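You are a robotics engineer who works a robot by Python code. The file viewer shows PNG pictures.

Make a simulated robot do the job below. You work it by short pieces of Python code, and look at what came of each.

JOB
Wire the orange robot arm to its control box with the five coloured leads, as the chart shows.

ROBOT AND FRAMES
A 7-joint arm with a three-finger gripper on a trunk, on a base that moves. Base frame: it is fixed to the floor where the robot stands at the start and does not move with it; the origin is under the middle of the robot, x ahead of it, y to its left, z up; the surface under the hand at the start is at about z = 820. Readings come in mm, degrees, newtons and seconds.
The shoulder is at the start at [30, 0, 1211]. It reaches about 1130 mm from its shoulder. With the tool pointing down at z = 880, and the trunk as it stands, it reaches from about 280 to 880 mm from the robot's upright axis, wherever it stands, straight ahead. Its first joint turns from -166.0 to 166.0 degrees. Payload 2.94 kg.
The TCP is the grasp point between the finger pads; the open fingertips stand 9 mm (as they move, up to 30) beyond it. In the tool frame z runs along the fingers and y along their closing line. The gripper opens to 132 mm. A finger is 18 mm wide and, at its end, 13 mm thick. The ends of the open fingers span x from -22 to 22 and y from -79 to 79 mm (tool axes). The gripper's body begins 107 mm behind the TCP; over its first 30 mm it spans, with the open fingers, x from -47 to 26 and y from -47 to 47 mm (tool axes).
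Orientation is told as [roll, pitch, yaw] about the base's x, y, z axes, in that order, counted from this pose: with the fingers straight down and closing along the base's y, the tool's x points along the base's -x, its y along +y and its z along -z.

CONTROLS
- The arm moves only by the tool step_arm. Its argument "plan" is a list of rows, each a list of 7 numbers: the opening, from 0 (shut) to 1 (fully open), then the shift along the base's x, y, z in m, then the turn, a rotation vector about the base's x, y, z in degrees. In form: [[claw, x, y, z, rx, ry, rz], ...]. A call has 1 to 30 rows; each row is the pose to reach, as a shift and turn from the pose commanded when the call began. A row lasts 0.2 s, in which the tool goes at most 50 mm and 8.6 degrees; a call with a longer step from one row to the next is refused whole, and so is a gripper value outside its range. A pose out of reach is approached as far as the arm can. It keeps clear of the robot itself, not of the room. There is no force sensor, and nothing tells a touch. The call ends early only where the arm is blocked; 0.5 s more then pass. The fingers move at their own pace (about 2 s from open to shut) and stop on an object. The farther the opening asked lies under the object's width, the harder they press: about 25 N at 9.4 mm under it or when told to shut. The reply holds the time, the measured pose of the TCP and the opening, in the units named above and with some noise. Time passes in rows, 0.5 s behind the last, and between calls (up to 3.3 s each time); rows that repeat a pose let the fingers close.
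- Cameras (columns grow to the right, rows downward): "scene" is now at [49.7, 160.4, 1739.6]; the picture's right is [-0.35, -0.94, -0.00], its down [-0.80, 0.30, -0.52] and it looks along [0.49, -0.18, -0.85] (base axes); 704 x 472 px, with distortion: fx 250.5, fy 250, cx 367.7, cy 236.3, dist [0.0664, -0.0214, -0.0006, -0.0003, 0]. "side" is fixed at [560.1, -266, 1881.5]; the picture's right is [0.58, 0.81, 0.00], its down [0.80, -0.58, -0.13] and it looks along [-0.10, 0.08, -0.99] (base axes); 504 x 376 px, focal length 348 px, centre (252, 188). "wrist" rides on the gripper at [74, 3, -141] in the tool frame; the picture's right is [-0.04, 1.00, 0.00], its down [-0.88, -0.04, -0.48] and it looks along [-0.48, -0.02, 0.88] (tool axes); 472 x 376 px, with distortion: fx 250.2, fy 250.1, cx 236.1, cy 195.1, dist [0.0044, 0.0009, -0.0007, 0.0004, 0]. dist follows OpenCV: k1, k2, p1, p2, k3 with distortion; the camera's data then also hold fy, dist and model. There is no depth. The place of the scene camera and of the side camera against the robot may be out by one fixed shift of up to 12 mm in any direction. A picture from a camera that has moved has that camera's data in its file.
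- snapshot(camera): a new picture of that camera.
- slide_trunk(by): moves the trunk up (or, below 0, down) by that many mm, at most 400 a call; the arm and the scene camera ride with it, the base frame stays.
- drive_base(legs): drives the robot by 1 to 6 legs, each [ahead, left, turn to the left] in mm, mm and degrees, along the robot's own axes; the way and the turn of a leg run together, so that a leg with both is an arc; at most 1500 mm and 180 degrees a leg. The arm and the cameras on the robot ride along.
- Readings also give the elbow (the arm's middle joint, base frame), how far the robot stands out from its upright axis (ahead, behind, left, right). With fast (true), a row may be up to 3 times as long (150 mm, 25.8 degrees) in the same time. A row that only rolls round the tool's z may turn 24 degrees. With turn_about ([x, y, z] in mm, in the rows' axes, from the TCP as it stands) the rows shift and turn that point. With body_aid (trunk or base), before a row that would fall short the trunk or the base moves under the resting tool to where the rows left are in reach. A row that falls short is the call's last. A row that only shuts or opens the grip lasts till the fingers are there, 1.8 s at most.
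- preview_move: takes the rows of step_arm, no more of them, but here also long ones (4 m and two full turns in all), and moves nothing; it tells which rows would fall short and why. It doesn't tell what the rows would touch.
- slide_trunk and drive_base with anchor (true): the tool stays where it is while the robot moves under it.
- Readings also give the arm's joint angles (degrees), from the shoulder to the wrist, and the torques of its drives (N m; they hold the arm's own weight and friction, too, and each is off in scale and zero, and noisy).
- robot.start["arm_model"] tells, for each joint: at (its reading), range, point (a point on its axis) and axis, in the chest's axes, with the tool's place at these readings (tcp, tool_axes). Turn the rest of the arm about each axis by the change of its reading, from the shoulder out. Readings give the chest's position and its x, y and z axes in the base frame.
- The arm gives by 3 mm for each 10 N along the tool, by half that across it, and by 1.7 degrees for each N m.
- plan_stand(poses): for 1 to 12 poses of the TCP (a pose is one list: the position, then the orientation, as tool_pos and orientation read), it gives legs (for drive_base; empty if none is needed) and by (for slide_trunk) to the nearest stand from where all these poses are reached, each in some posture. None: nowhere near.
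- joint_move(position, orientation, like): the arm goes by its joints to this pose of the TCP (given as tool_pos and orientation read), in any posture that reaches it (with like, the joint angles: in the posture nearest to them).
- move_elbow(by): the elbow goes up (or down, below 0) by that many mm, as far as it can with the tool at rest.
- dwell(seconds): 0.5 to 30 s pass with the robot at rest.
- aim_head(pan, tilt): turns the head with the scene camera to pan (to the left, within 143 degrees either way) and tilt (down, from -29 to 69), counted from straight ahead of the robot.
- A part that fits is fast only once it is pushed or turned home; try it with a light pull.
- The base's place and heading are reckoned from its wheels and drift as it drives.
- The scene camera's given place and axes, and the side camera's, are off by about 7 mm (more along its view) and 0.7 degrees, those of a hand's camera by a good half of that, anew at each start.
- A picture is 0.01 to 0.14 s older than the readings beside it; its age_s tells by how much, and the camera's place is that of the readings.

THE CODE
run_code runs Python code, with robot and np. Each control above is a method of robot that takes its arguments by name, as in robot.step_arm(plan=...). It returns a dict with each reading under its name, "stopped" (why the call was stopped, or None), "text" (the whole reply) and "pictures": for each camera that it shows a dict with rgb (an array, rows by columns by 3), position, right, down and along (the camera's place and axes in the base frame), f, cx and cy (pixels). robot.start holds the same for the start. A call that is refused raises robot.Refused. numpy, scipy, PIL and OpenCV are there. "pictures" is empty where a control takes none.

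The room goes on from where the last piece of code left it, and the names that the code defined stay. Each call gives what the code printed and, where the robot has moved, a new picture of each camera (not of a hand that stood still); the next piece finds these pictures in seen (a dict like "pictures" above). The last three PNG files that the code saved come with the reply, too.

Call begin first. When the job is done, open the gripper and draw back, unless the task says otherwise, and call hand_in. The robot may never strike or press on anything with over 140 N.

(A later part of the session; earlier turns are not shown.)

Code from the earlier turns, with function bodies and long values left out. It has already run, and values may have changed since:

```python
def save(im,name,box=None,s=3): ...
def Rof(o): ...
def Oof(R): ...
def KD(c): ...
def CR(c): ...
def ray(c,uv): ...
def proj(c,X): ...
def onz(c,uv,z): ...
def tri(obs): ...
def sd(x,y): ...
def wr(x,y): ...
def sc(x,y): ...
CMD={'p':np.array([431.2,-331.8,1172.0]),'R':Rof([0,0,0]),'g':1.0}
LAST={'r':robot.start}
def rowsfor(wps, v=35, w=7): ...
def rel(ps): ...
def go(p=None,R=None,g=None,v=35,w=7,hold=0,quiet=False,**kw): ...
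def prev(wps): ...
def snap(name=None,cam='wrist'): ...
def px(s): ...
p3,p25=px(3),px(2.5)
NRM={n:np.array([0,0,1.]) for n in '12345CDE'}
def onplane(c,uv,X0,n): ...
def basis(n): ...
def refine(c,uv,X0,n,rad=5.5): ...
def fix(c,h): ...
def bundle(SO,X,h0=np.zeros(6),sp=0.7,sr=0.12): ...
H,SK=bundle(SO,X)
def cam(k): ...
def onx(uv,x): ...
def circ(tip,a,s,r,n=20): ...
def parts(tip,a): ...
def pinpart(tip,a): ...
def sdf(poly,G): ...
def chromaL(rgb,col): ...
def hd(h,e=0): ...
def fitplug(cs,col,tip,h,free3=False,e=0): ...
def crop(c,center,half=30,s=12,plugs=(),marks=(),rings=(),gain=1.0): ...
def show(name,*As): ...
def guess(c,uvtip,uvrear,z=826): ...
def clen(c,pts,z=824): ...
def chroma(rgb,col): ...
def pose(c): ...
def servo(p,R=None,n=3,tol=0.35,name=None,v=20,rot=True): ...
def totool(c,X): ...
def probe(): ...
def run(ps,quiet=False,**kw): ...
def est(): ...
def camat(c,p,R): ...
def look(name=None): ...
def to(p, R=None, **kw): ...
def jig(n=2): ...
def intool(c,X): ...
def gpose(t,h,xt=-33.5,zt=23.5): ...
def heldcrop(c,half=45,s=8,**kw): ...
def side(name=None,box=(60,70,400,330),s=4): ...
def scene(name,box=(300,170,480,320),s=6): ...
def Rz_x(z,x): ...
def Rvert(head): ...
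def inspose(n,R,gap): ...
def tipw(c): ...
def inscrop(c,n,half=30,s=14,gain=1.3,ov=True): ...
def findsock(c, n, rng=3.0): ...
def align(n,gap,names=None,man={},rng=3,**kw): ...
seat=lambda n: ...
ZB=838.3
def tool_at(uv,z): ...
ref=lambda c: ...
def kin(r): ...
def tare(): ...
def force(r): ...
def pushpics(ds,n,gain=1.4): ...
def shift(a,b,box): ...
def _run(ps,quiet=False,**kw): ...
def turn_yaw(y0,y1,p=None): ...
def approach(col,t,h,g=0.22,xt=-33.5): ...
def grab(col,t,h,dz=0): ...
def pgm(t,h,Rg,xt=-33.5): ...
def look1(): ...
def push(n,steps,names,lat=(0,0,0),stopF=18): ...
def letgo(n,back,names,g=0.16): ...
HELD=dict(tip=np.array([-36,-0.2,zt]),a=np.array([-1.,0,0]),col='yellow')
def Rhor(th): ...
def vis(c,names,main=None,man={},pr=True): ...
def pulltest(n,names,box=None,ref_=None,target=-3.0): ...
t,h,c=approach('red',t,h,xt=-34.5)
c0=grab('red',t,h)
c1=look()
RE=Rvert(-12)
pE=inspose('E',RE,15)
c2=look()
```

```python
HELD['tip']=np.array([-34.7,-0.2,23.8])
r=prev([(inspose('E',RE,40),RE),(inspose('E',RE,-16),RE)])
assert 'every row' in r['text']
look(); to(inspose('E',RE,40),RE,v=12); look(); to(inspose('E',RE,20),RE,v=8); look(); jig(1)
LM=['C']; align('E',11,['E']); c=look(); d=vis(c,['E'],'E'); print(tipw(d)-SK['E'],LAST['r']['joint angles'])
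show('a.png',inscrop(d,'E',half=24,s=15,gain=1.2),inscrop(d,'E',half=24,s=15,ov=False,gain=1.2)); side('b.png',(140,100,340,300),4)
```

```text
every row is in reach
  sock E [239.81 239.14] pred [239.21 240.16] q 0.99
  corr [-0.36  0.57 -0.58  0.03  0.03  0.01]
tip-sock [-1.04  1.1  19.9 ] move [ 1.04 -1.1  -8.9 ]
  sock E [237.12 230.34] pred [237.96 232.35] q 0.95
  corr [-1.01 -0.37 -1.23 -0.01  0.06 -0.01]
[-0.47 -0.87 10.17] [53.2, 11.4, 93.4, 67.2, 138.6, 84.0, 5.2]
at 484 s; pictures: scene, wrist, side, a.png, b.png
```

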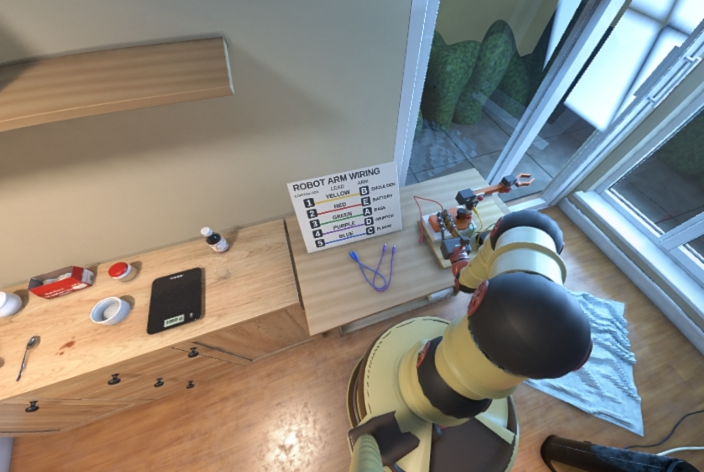

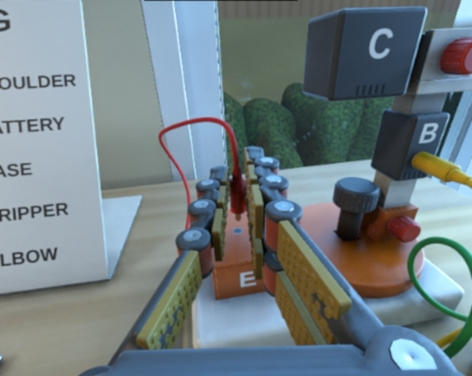

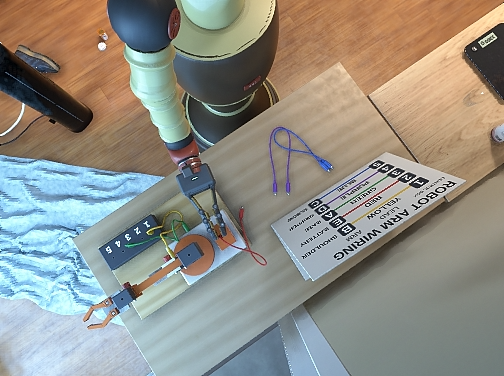

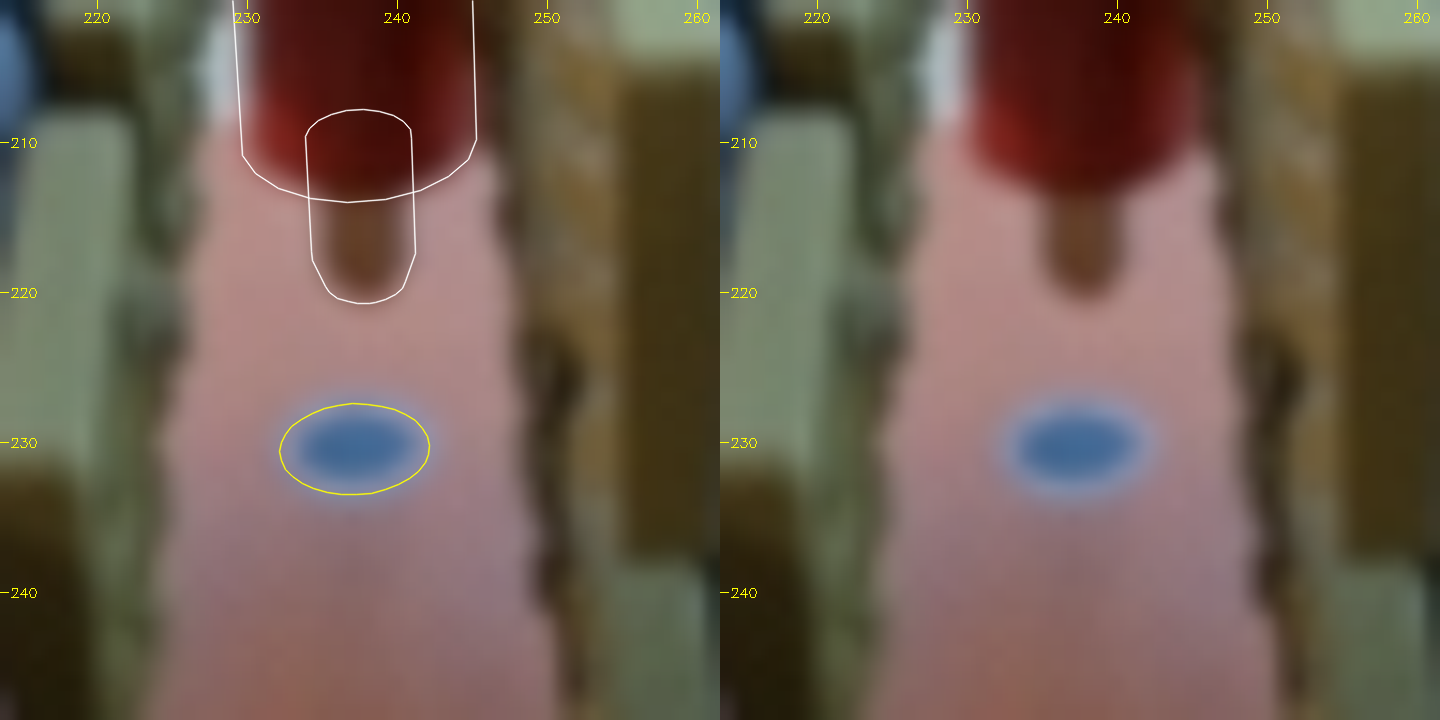

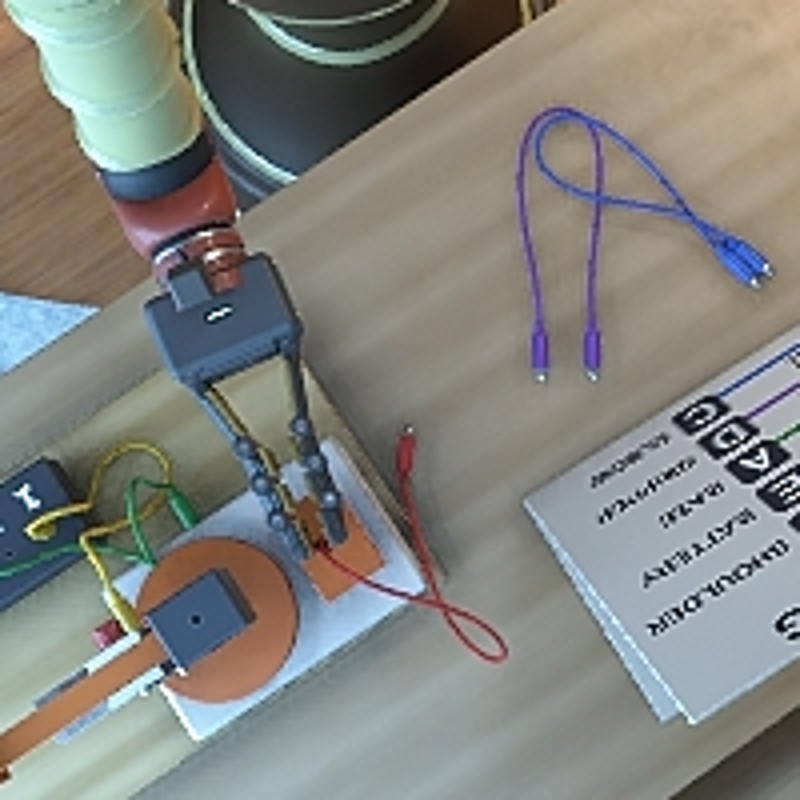

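```python
HELD['tip']=np.array([-34.5,-0.15,23.8])
align('E',5,['E']); c=look(); d0=vis(c,['E'],'E'); e=tipw(d0)-SK['E']; l=e-NRM['E']*(e@NRM['E']); print(e,l)
tare(); ds=push('E',[3,3,3],[],lat=-l*0.8,stopF=9); pushpics(ds,'E',1.2)
for d in ds: print(shift(d0,d,(335,170,382,205)),shift(d0,d,(236,262,252,285)))
```

```text
sock E [237.16 230.34] pred [237.96 232.35] q 0.95
  corr [-1.   -0.34 -1.23 -0.01  0.06 -0.01]
tip-sock [-0.48 -0.89 10.37] move [ 0.48  0.89 -5.37]
  sock E [237.59 225.15] pred [238.47 227.03] q 0.75
  corr [-0.92 -0.42 -1.15 -0.01  0.05 -0.01]
[ 0.13 -0.46  4.96] [ 0.13 -0.46  0.  ]
step 3.0 depth -2.33 lat [ 1.02 -0.31  0.  ] Fax 0.3 F [ 0.4   0.1  -0.34] gap 11.9
step 3.0 depth -0.42 lat [ 0.3  -1.12  0.  ] Fax 1.8 F [ 1.15  0.41 -1.78] gap 11.9
step 3.0 depth 1.65 lat [ 0.25 -0.66  0.  ] Fax 4.9 F [ 1.71  0.31 -4.9 ] gap 11.9
[ 0.68 -3.81] [ 0.14 -3.89]
[ 0.55 -6.36] [-0.31 -6.45]
[ 0.94 -8.22] [-0.38 -8.25]
at 488 s; pictures: scene, wrist, side, a.png
```

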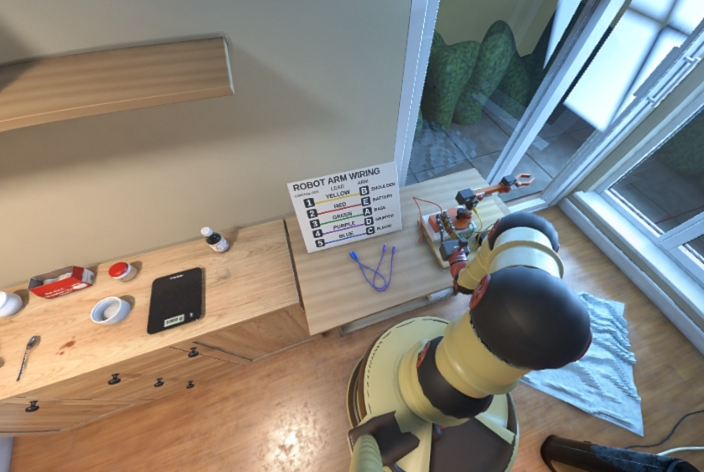

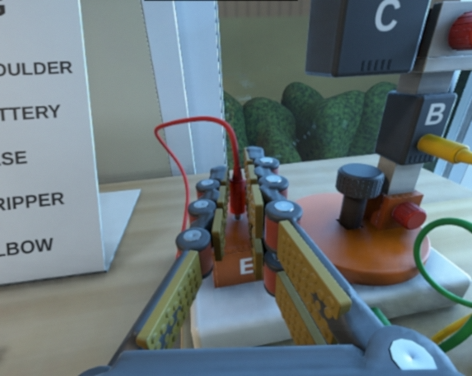

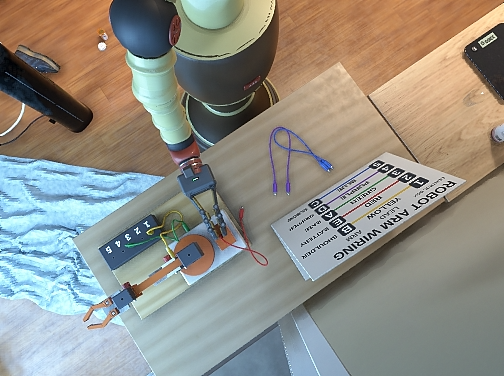

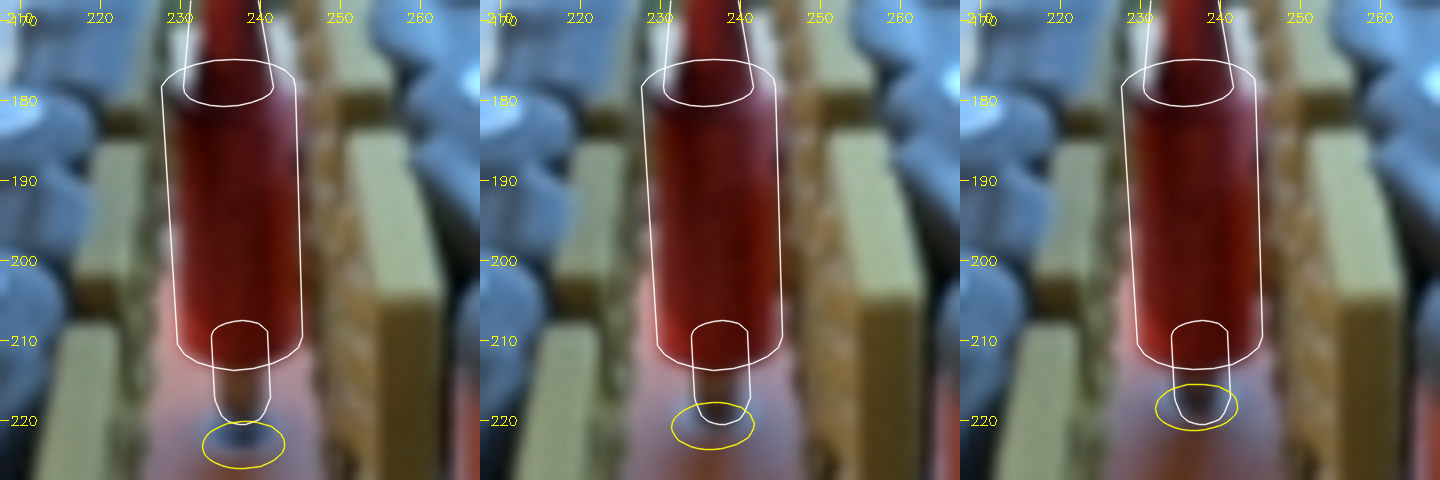

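```python
d1=ds[-1]; bx=(335,162,382,197); ds=push('E',[3,2.5,2,1.5,1.5,1.2,1.2],[],stopF=15.5); pushpics(ds,'E',1.2)
for d in ds: print(shift(d1,d,bx))
```

```text
step 3.0 depth 2.41 lat [ 1.36 -1.21  0.  ] Fax 9.2 F [ 1.53 -0.61 -9.18] gap 11.9
step 2.5 depth 6.49 lat [ 1.94 -0.68  0.  ] Fax 9.3 F [ 1.27 -0.63 -9.27] gap 11.9
step 2.0 depth 7.29 lat [ 1.89 -0.87  0.  ] Fax 9.9 F [ 1.95 -0.92 -9.86] gap 11.9
step 1.5 depth 8.16 lat [ 1.59 -0.39  0.  ] Fax 12.6 F [  1.56  -1.13 -12.64] gap 11.9
step 1.5 depth 8.37 lat [ 1.75 -0.56  0.  ] Fax 16.1 F [  3.3   -2.07 -16.15] gap 11.9
force limit
[ 0.74 -1.17]
[ 1.37 -4.35]
[ 1.8  -5.88]
[ 1.88 -5.68]
[ 2.4 -5.7]
at 492 s; pictures: scene, wrist, side, a.png
```

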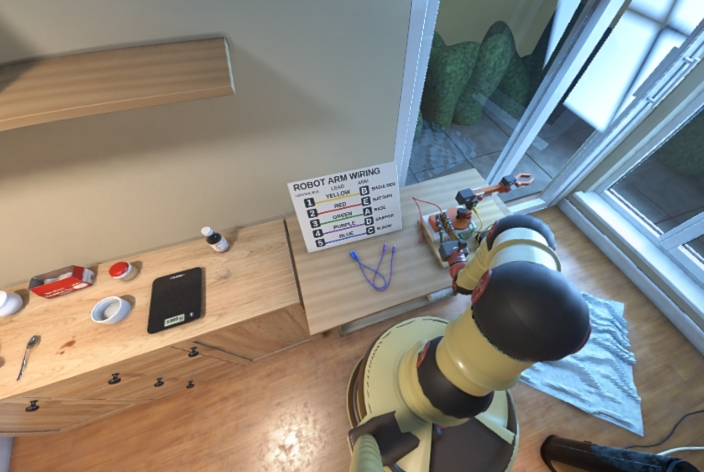

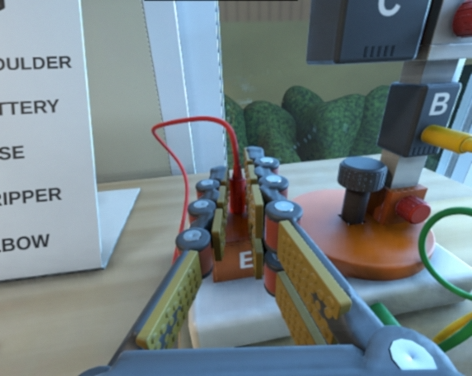

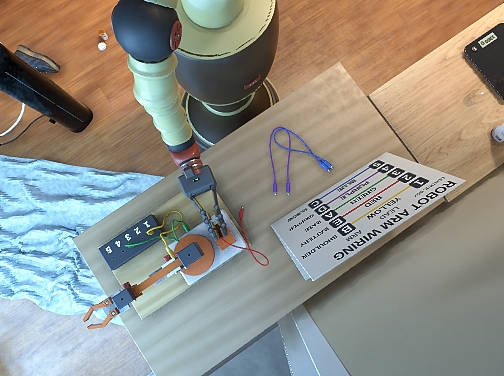

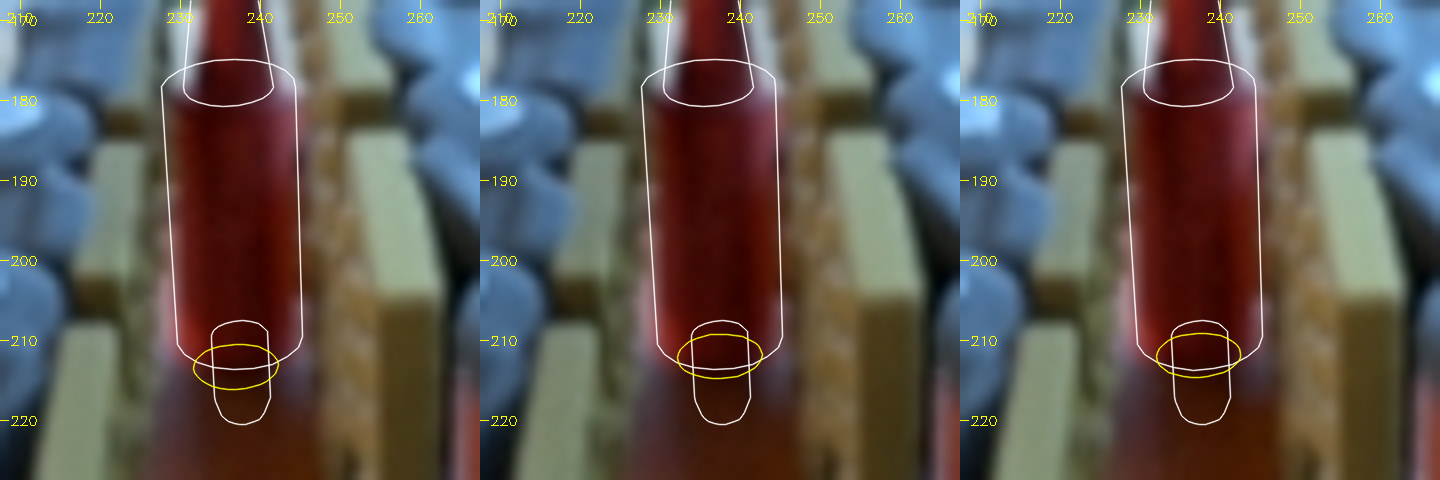

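```python
pulltest('E',[],(337,156,384,191),ds[-1])
d=letgo('E',35,[]); side('b.png',(140,100,340,300),4)
```

```text
step -3.5 depth 8.44 lat [ 2.52 -0.23  0.  ] Fax 7.7 F [-0.79 -0.04 -7.69] gap 11.9
   pic [-0.   -0.74]
step -1.5 depth 8.75 lat [ 1.79 -0.57  0.  ] Fax 2.9 F [-0.98  1.05 -2.95] gap 11.9
   pic [-0.15 -1.09]
step -1.0 depth 8.70 lat [ 1.61 -0.32  0.  ] Fax -0.1 F [-1.34  2.26  0.13] gap 11.9
   pic [-0.18 -1.13]
step -1.0 depth 8.70 lat [ 1.6  -0.27  0.  ] Fax -0.1 F [-1.73  2.71  0.06] gap 11.9
   pic [-0.18 -1.05]
step -0.8 depth 8.50 lat [1.07 0.07 0.  ] Fax -2.9 F [-2.8   3.31  2.89] gap 11.9
   pic [-0.18 -1.05]
step -0.8 depth 8.02 lat [ 1.57 -0.45  0.  ] Fax -4.9 F [-2.31  3.69  4.93] gap 11.9
   pic [-0.13 -1.02]
step 1.2 depth 8.40 lat [ 1.38 -0.6   0.  ] Fax -2.3 F [-0.41  4.41  2.33] gap 11.9
at 501 s; pictures: scene, wrist, side, a.png, b.png
```

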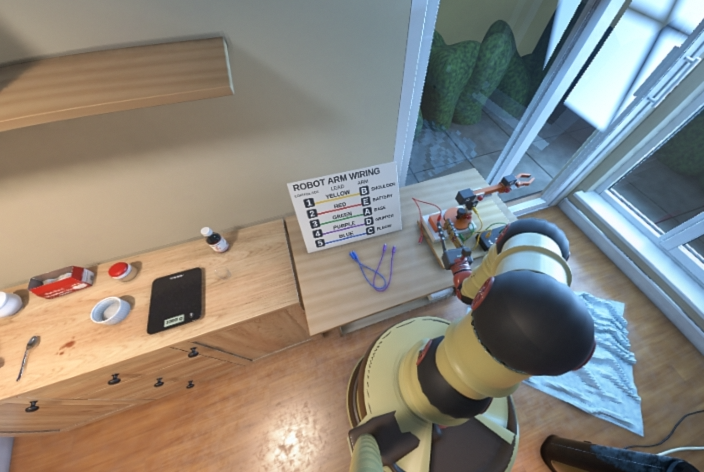

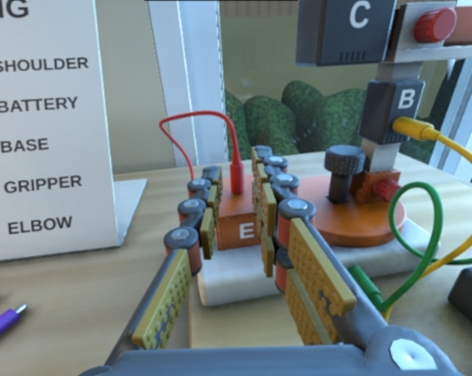

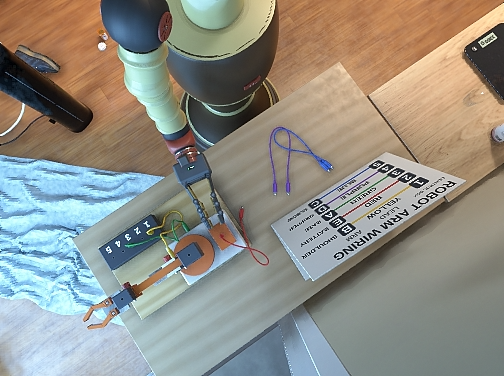

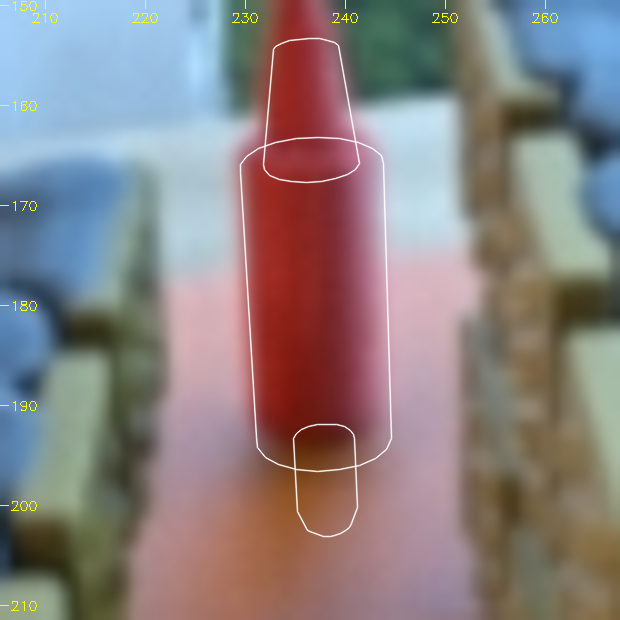

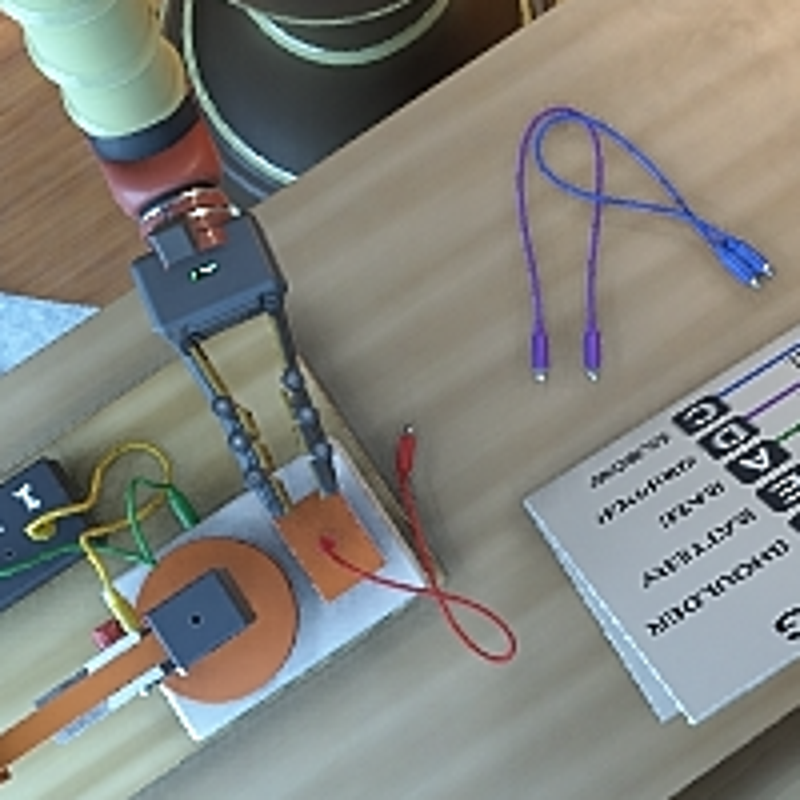

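```python
go(CMD['p']+[-25,10,90],v=15,quiet=True); go([440,-260,1080],[0,0,-70],v=20,quiet=True); turn_yaw(-70,50,[470,-225,1000]); go([480,-225,930],g=0.6,v=20,hold=3); c5=look('r5'); save(c5,'a.png',None,3)
```

```text
t 511.7 pos [475.4, -224.0, 932.4] gap 79.2 err [-4.6  1.   2.4] [0.05 0.22 0.2 ] J [26.8, 3.4, 59.0, 83.5, 0.1, 34.1, -77.1]
at 512 s; pictures: scene, wrist, side, a.png
```

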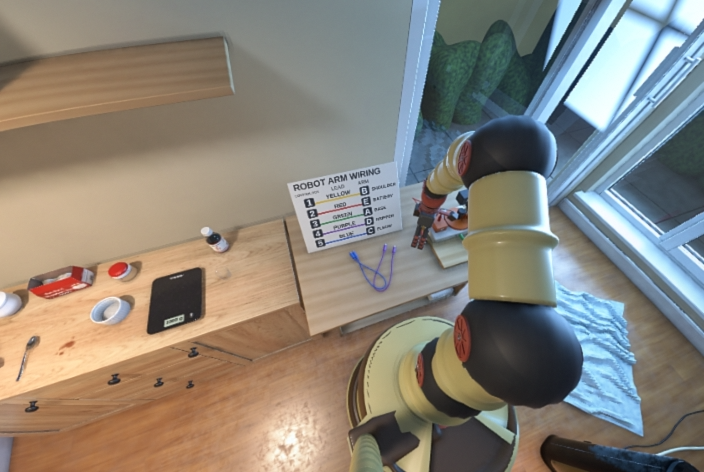

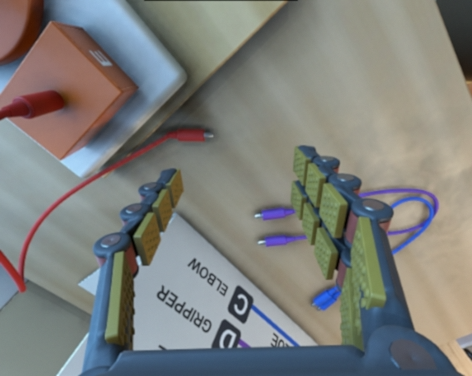

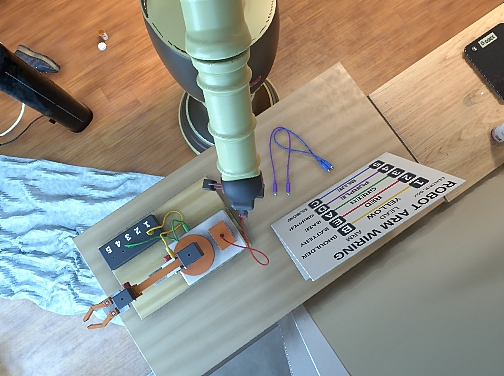

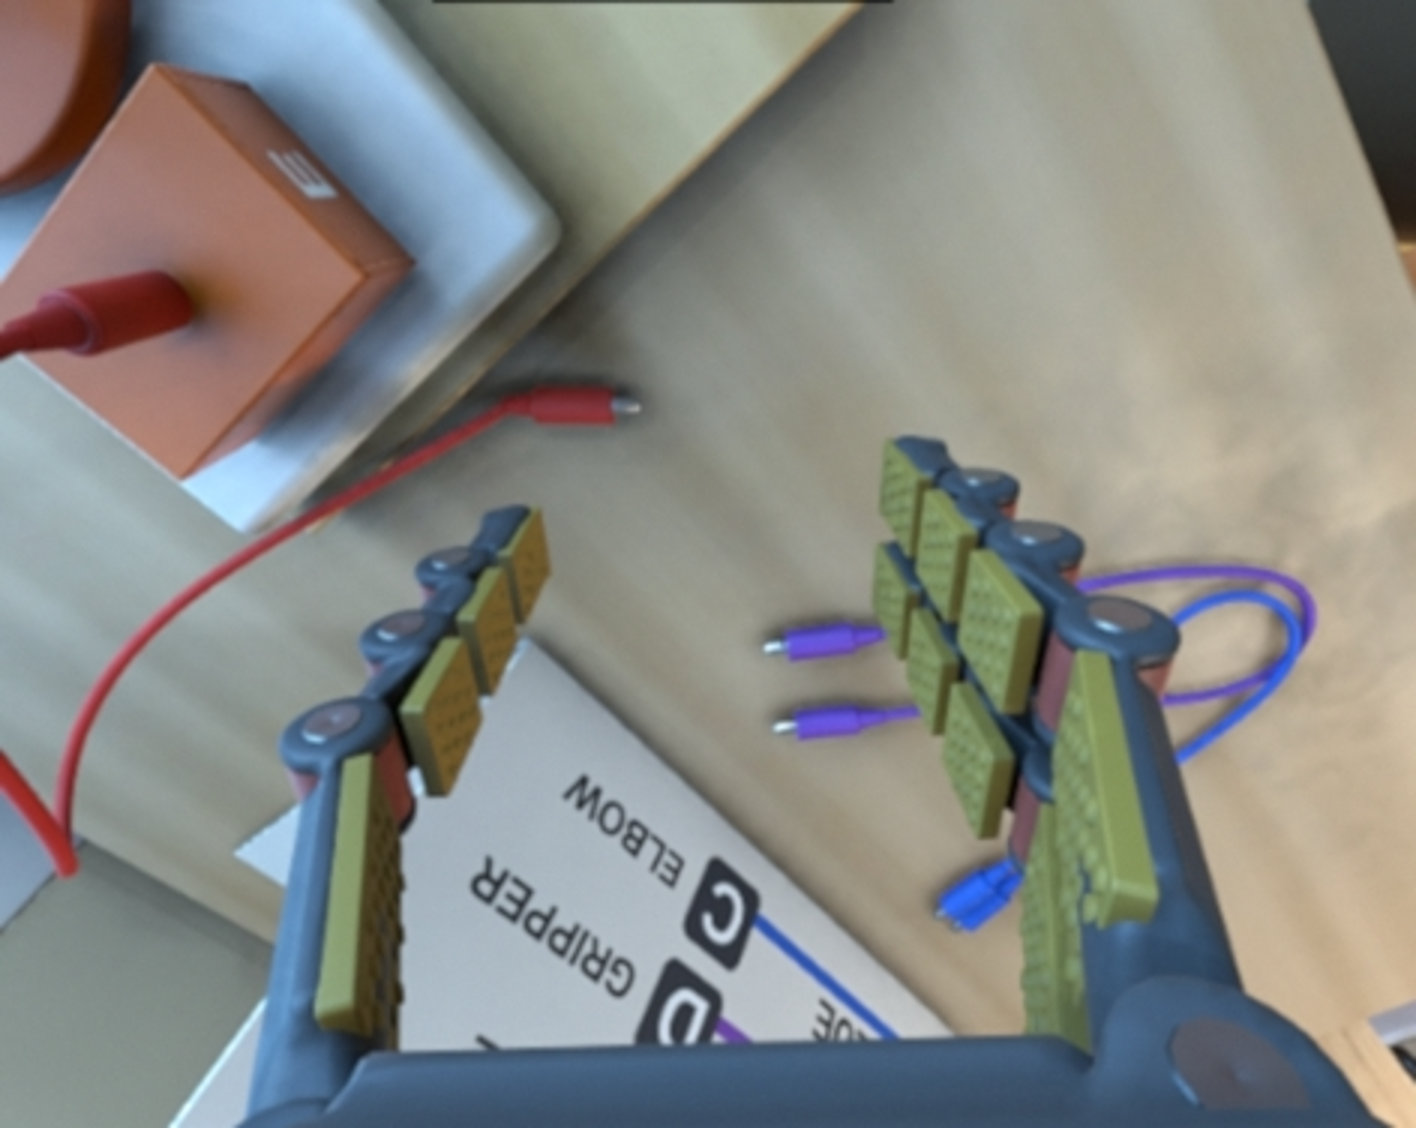

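```python
t,h=guess(c5,p3(642,407),p3(533,405)); t,h,_=fitplug([c5],'red',t,h)
print('edge',onz(c5,p3(540,318),ZB),onz(c5,p3(860,5),ZB))
yw=min(h,137); Rg=Rof([0,0,yw]); pg=t-Rg@np.array([-15,0,23.7])
for lat in (20,23,25): print(pg+Rg@np.array([22,lat,0]))
go(g=0.16,quiet=True); turn_yaw(50,yw,pg+[0,0,50]); c=look(); t,h,_=fitplug([c],'red',t,h); fitplug([c,c5],'red',t,h,True); print(LAST['r']['joint angles'])
show('a.png',crop(c,(236,160),half=70,s=6,plugs=[(t,hd(h))]))
```

```text
fit red [ 484.9  -247.18  826.  ] head 139.3  rms 0.32
edge [ 485.78 -286.47  838.3 ] [ 371.9  -282.59  838.3 ]
[ 498.32 -287.04  849.7 ]
[ 496.27 -289.24  849.7 ]
[ 494.91 -290.7   849.7 ]
fit red [ 487.14 -246.84  826.  ] head 138.5  rms 0.25
fit red [ 486.06 -245.96  818.11] head 138.8 elev -6.3 rms 0.34
[28.9, 10.9, 57.4, 78.4, 0.1, 33.2, -166.2]
at 516 s; pictures: scene, wrist, side, a.png
```

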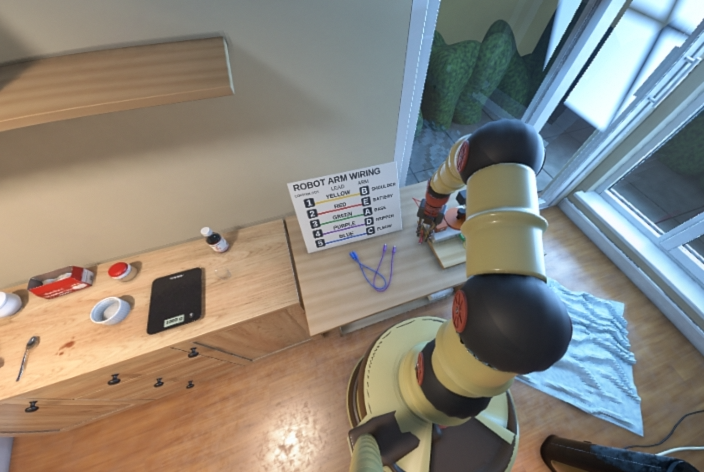

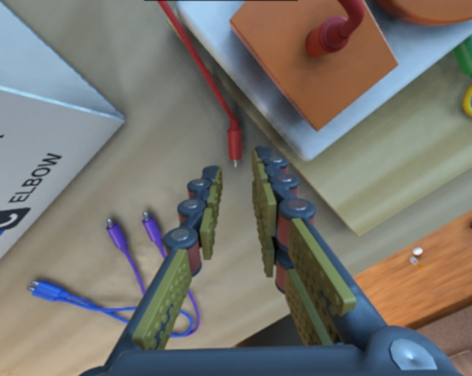

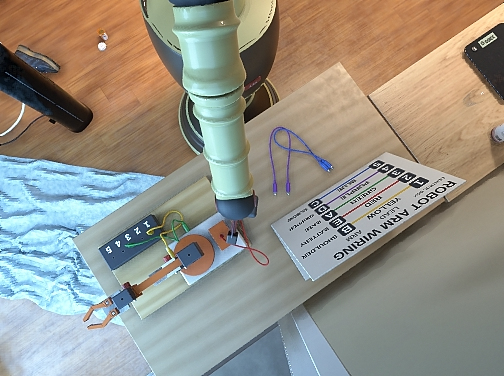

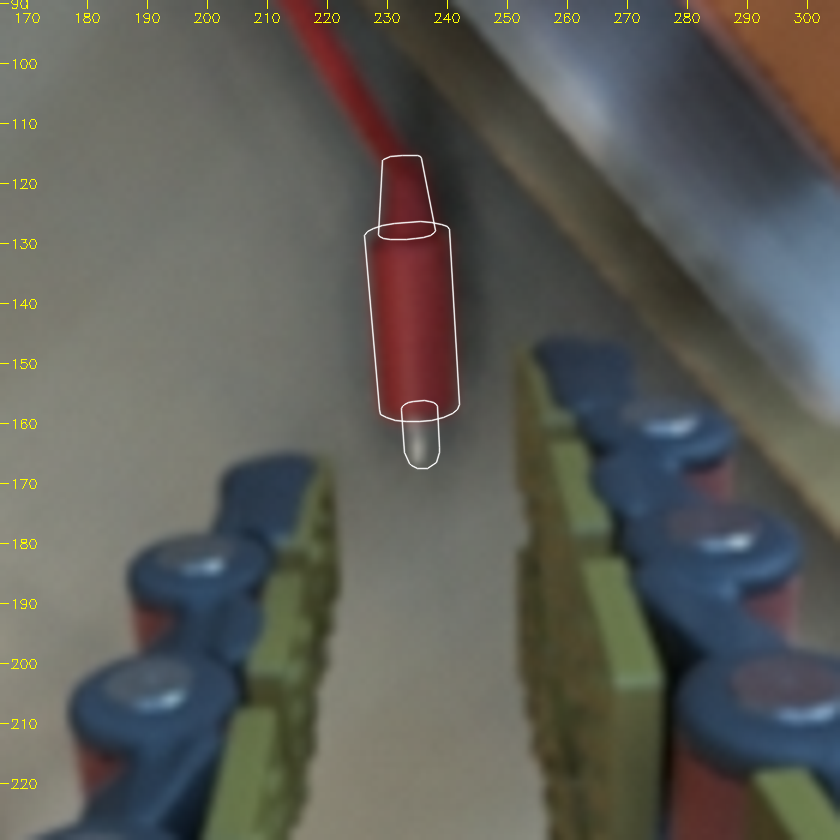

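```python
Rg=Rof([0,0,138.3]); pg=t-Rg@np.array([-7,1.8,23.9])
to(pg+[0,0,22],Rg,v=8); c=look(); t,h,_=fitplug([c],'red',t,h); pg=t-Rg@np.array([-7,1.8,23.9]); to(pg,Rg,v=4); c1=look()
go(g=0,hold=2); c2=look()
go(CMD['p']+[-4,8,8],v=4,quiet=True); look(); Rg=Rof([0,0,135]); to([455,-205,858],Rg,v=8); look(); to([455,-205,850.2],Rg,v=4); c3=look()
show('a.png',*[crop(k,(236,160),half=60,s=4) for k in (c1,c2,c3)])
```

```text
fit red [ 486.34 -247.18  826.  ] head 139.5  rms 0.31
t 519.9 pos [492.1, -250.6, 850.5] gap 11.9 err [-1.58  1.84  1.94] [ 0.08 -0.21  0.2 ] J [28.8, 15.7, 59.5, 76.4, 0.4, 28.1, -167.5]
at 524 s; pictures: scene, wrist, side, a.png
```

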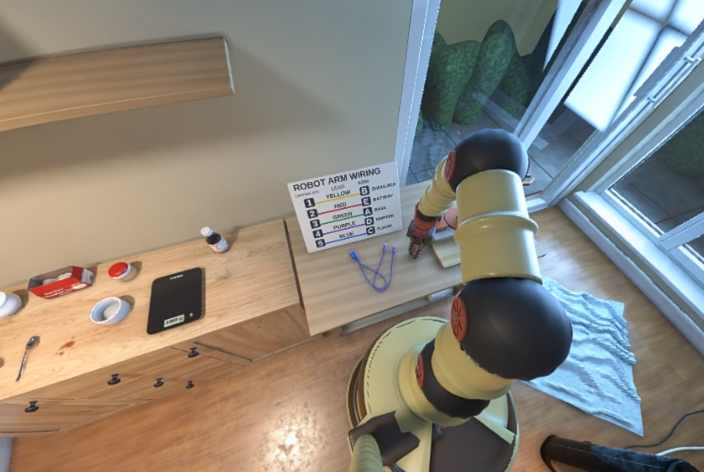

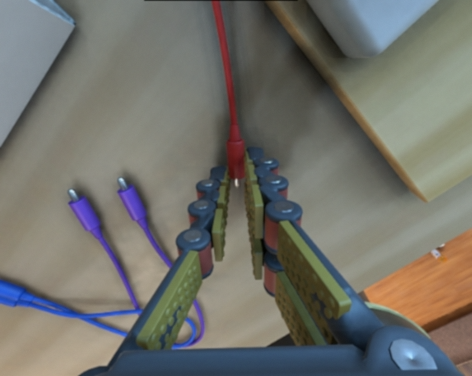

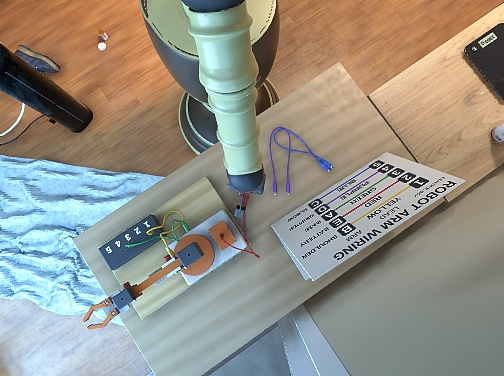

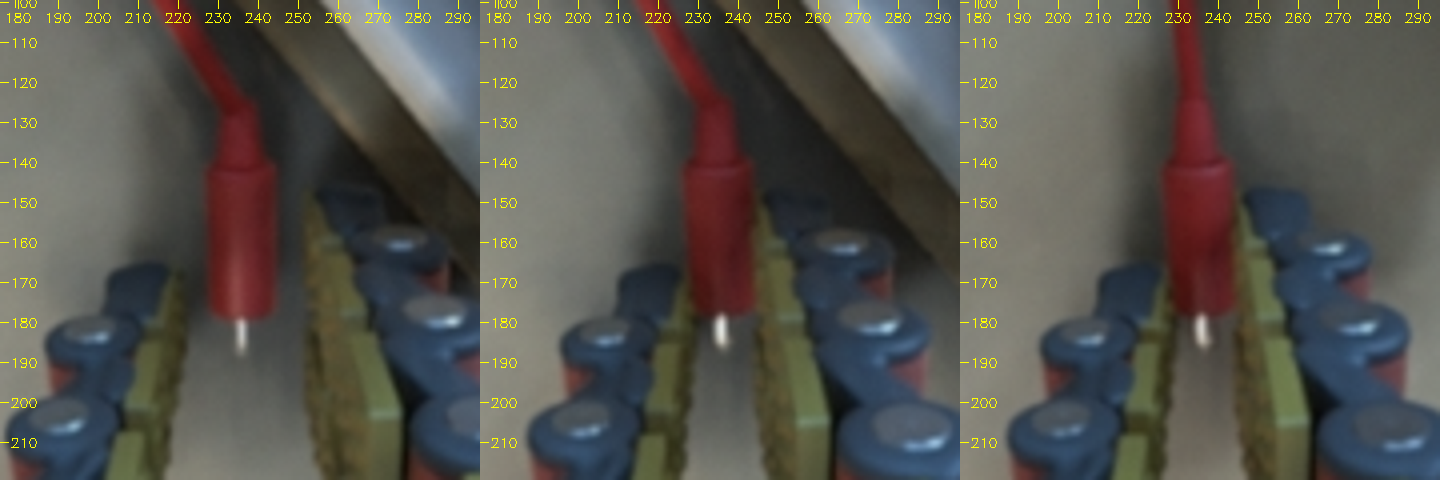

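```python
go(g=0.12,hold=3,quiet=True); c1=look()
go(CMD['p']+Rg@np.array([27,0,0.3]),v=4,hold=2,quiet=True); look(); jig(1); c2=look(); print(c2['P'])
ref=lambda c,z0=826,xt=-34.5:[(c['P']+c['Rt']@np.array([xt,0,c['P'][2]-z0]),c['Rt']@np.array([-1.,0,0]))]
show('a.png',*[crop(k,(236,175),half=60,s=6,plugs=ref(k)) for k in (c1,c2)])
```

```text
[ 474.07 -222.78  850.69]
at 528 s; pictures: scene, wrist, side, a.png
```

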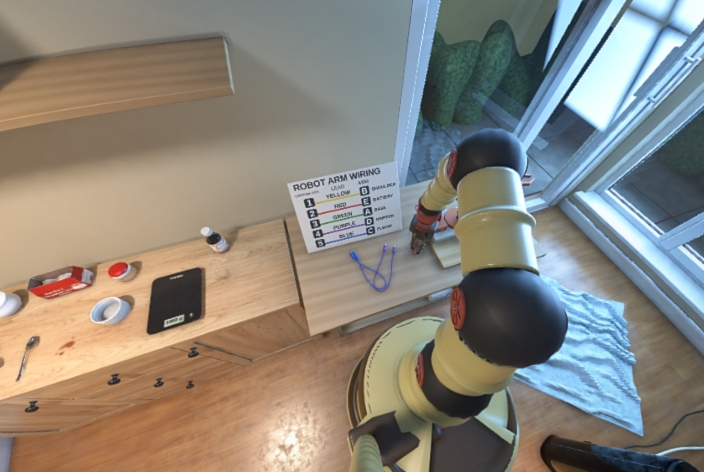

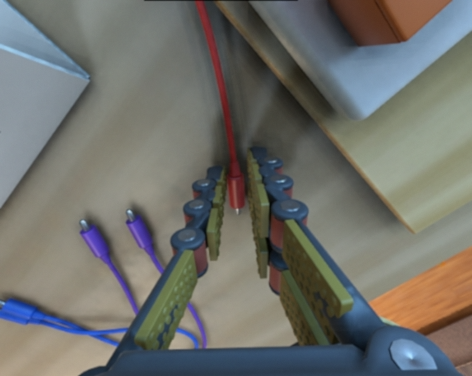

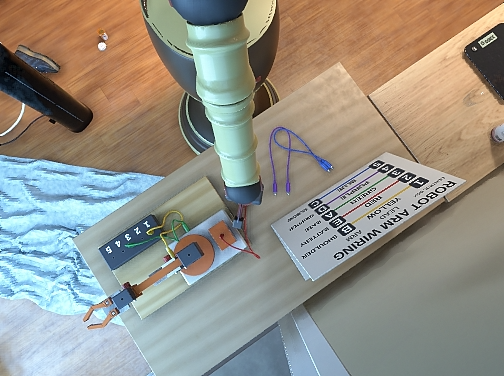

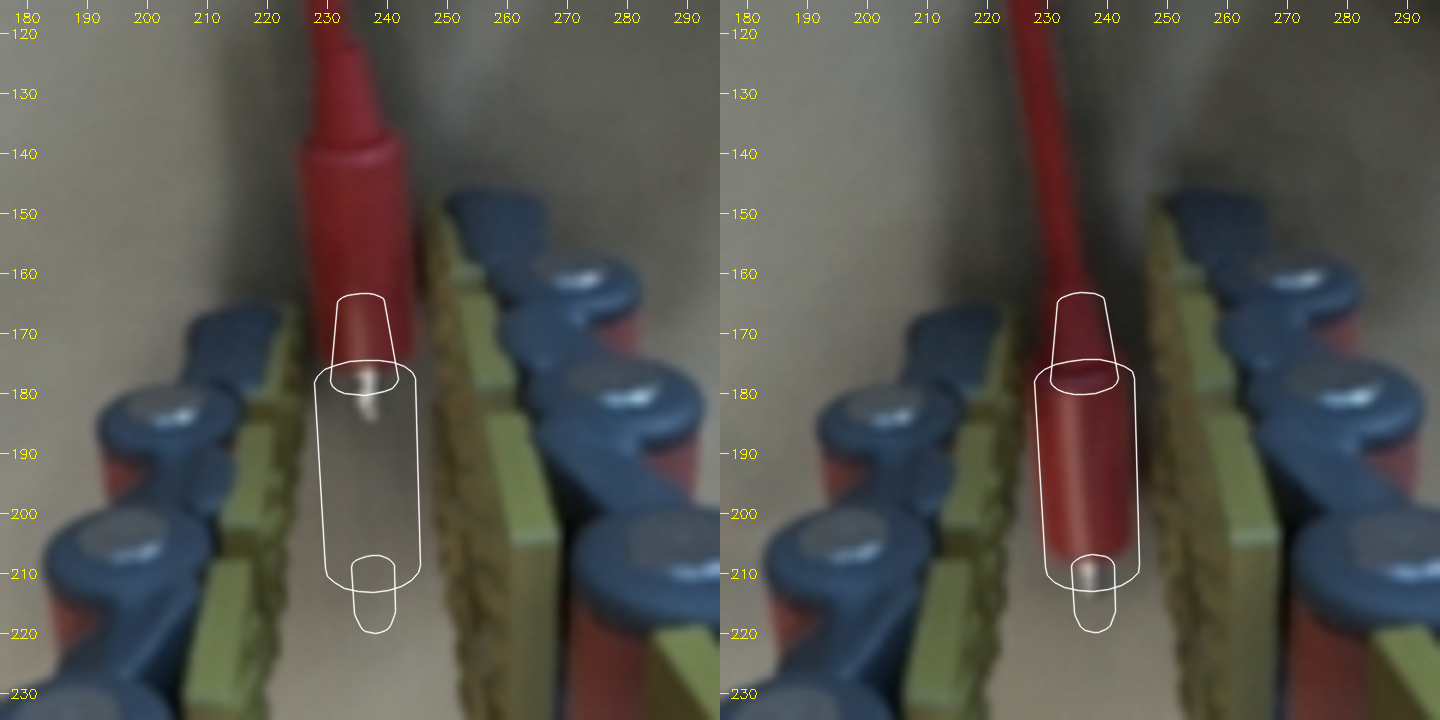

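```python
go(CMD['p']+Rg@np.array([-12,0,0]),v=4,quiet=True); go(g=0,hold=2,quiet=True); look()
Rg=Rof([0,0,139]); go(CMD['p']+[0,0,2],quiet=True); to([435,-228,852],Rg,v=6); look(); to([435,-228,850.2],Rg,v=3); go(g=0.2,hold=2,quiet=True); c1=look()
go(CMD['p']+Rg@np.array([-8,0,0]),v=4,quiet=True); go(CMD['p']+Rg@np.array([0,22,0]),v=3,hold=1,quiet=True); c2=look()
go(CMD['p']+Rg@np.array([0,-5,0]),v=3,quiet=True); go(CMD['p']+[0,0,60],v=10,hold=1,quiet=True); c3=look()
show('a.png',*[crop(k,(236,170),half=60,s=4) for k in (c1,c2,c3)])
```

```text
at 539 s; pictures: scene, wrist, side, a.png
```

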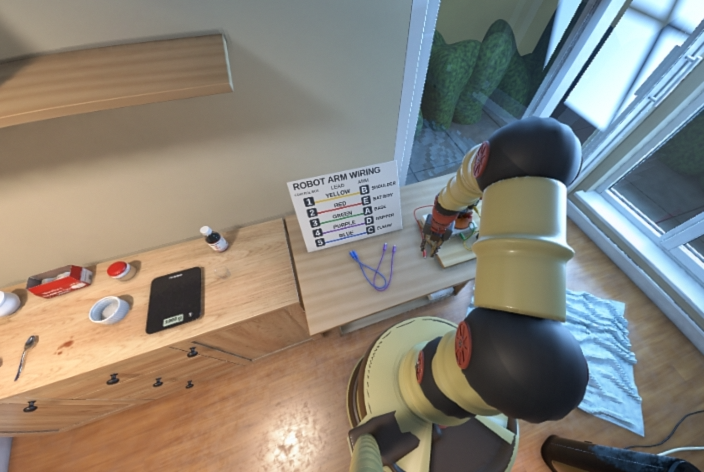

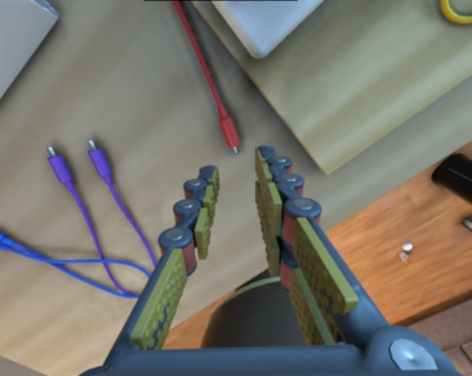

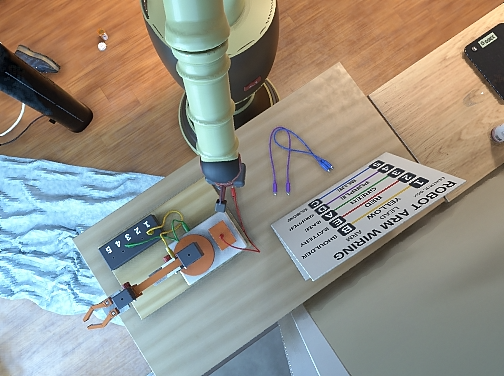

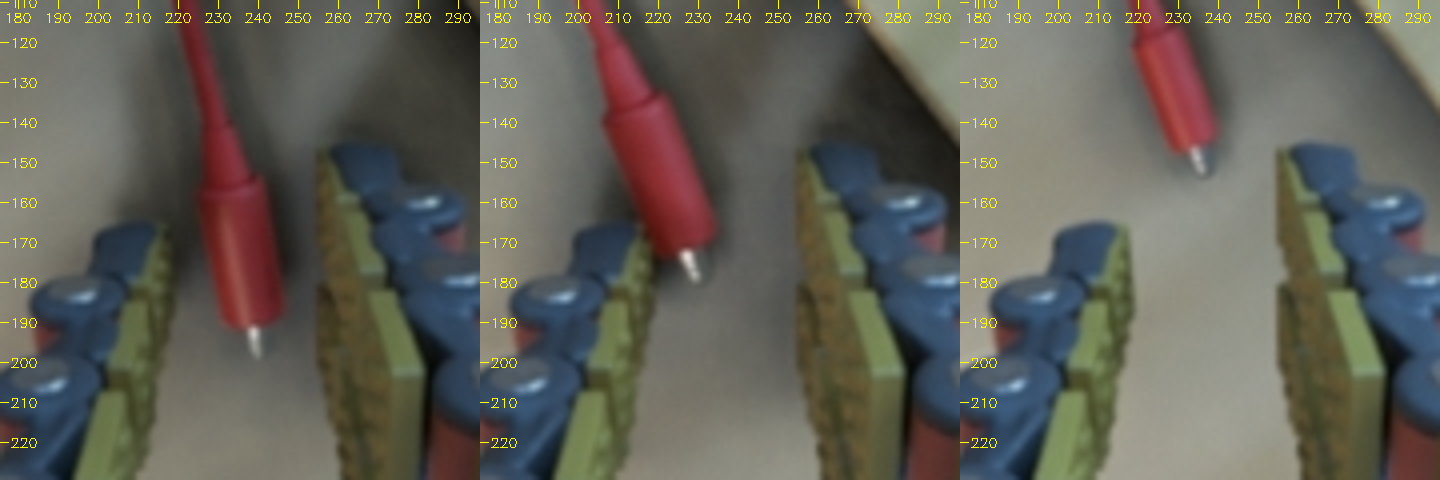

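```python
import inspect
c=look(); save(c,'a.png',None,2); side('b.png'); 
t,h=guess(c,(236,153),(224,118)); print(t,h)
t,h,_=fitplug([c],'red',t,h)
show('c.png',crop(c,proj(c,t-hd(h)*15),half=45,s=9,plugs=[(t,hd(h))]))
print(LAST['r']['joints'] if 'joints' in LAST['r'] else LAST['r'].keys())
```

```text
[ 417.91 -235.39  826.  ] 154.87532616770483
fit red [ 416.1  -235.54  826.  ] head 156.2  rms 0.22
dict_keys(['stopped', 'text', 'time_s', 'tool_pos', 'orientation', 'finger_gap', 'joint angles', 'joint torques', 'elbow', "joints allow a turn about the tool's z of", 'trunk travel left (down, up)', 'robot x, y, heading', 'stands out', 'chest position', 'chest axes', 'head pan, tilt', 'pictures'])
at 539 s; pictures: a.png, b.png, c.png
```

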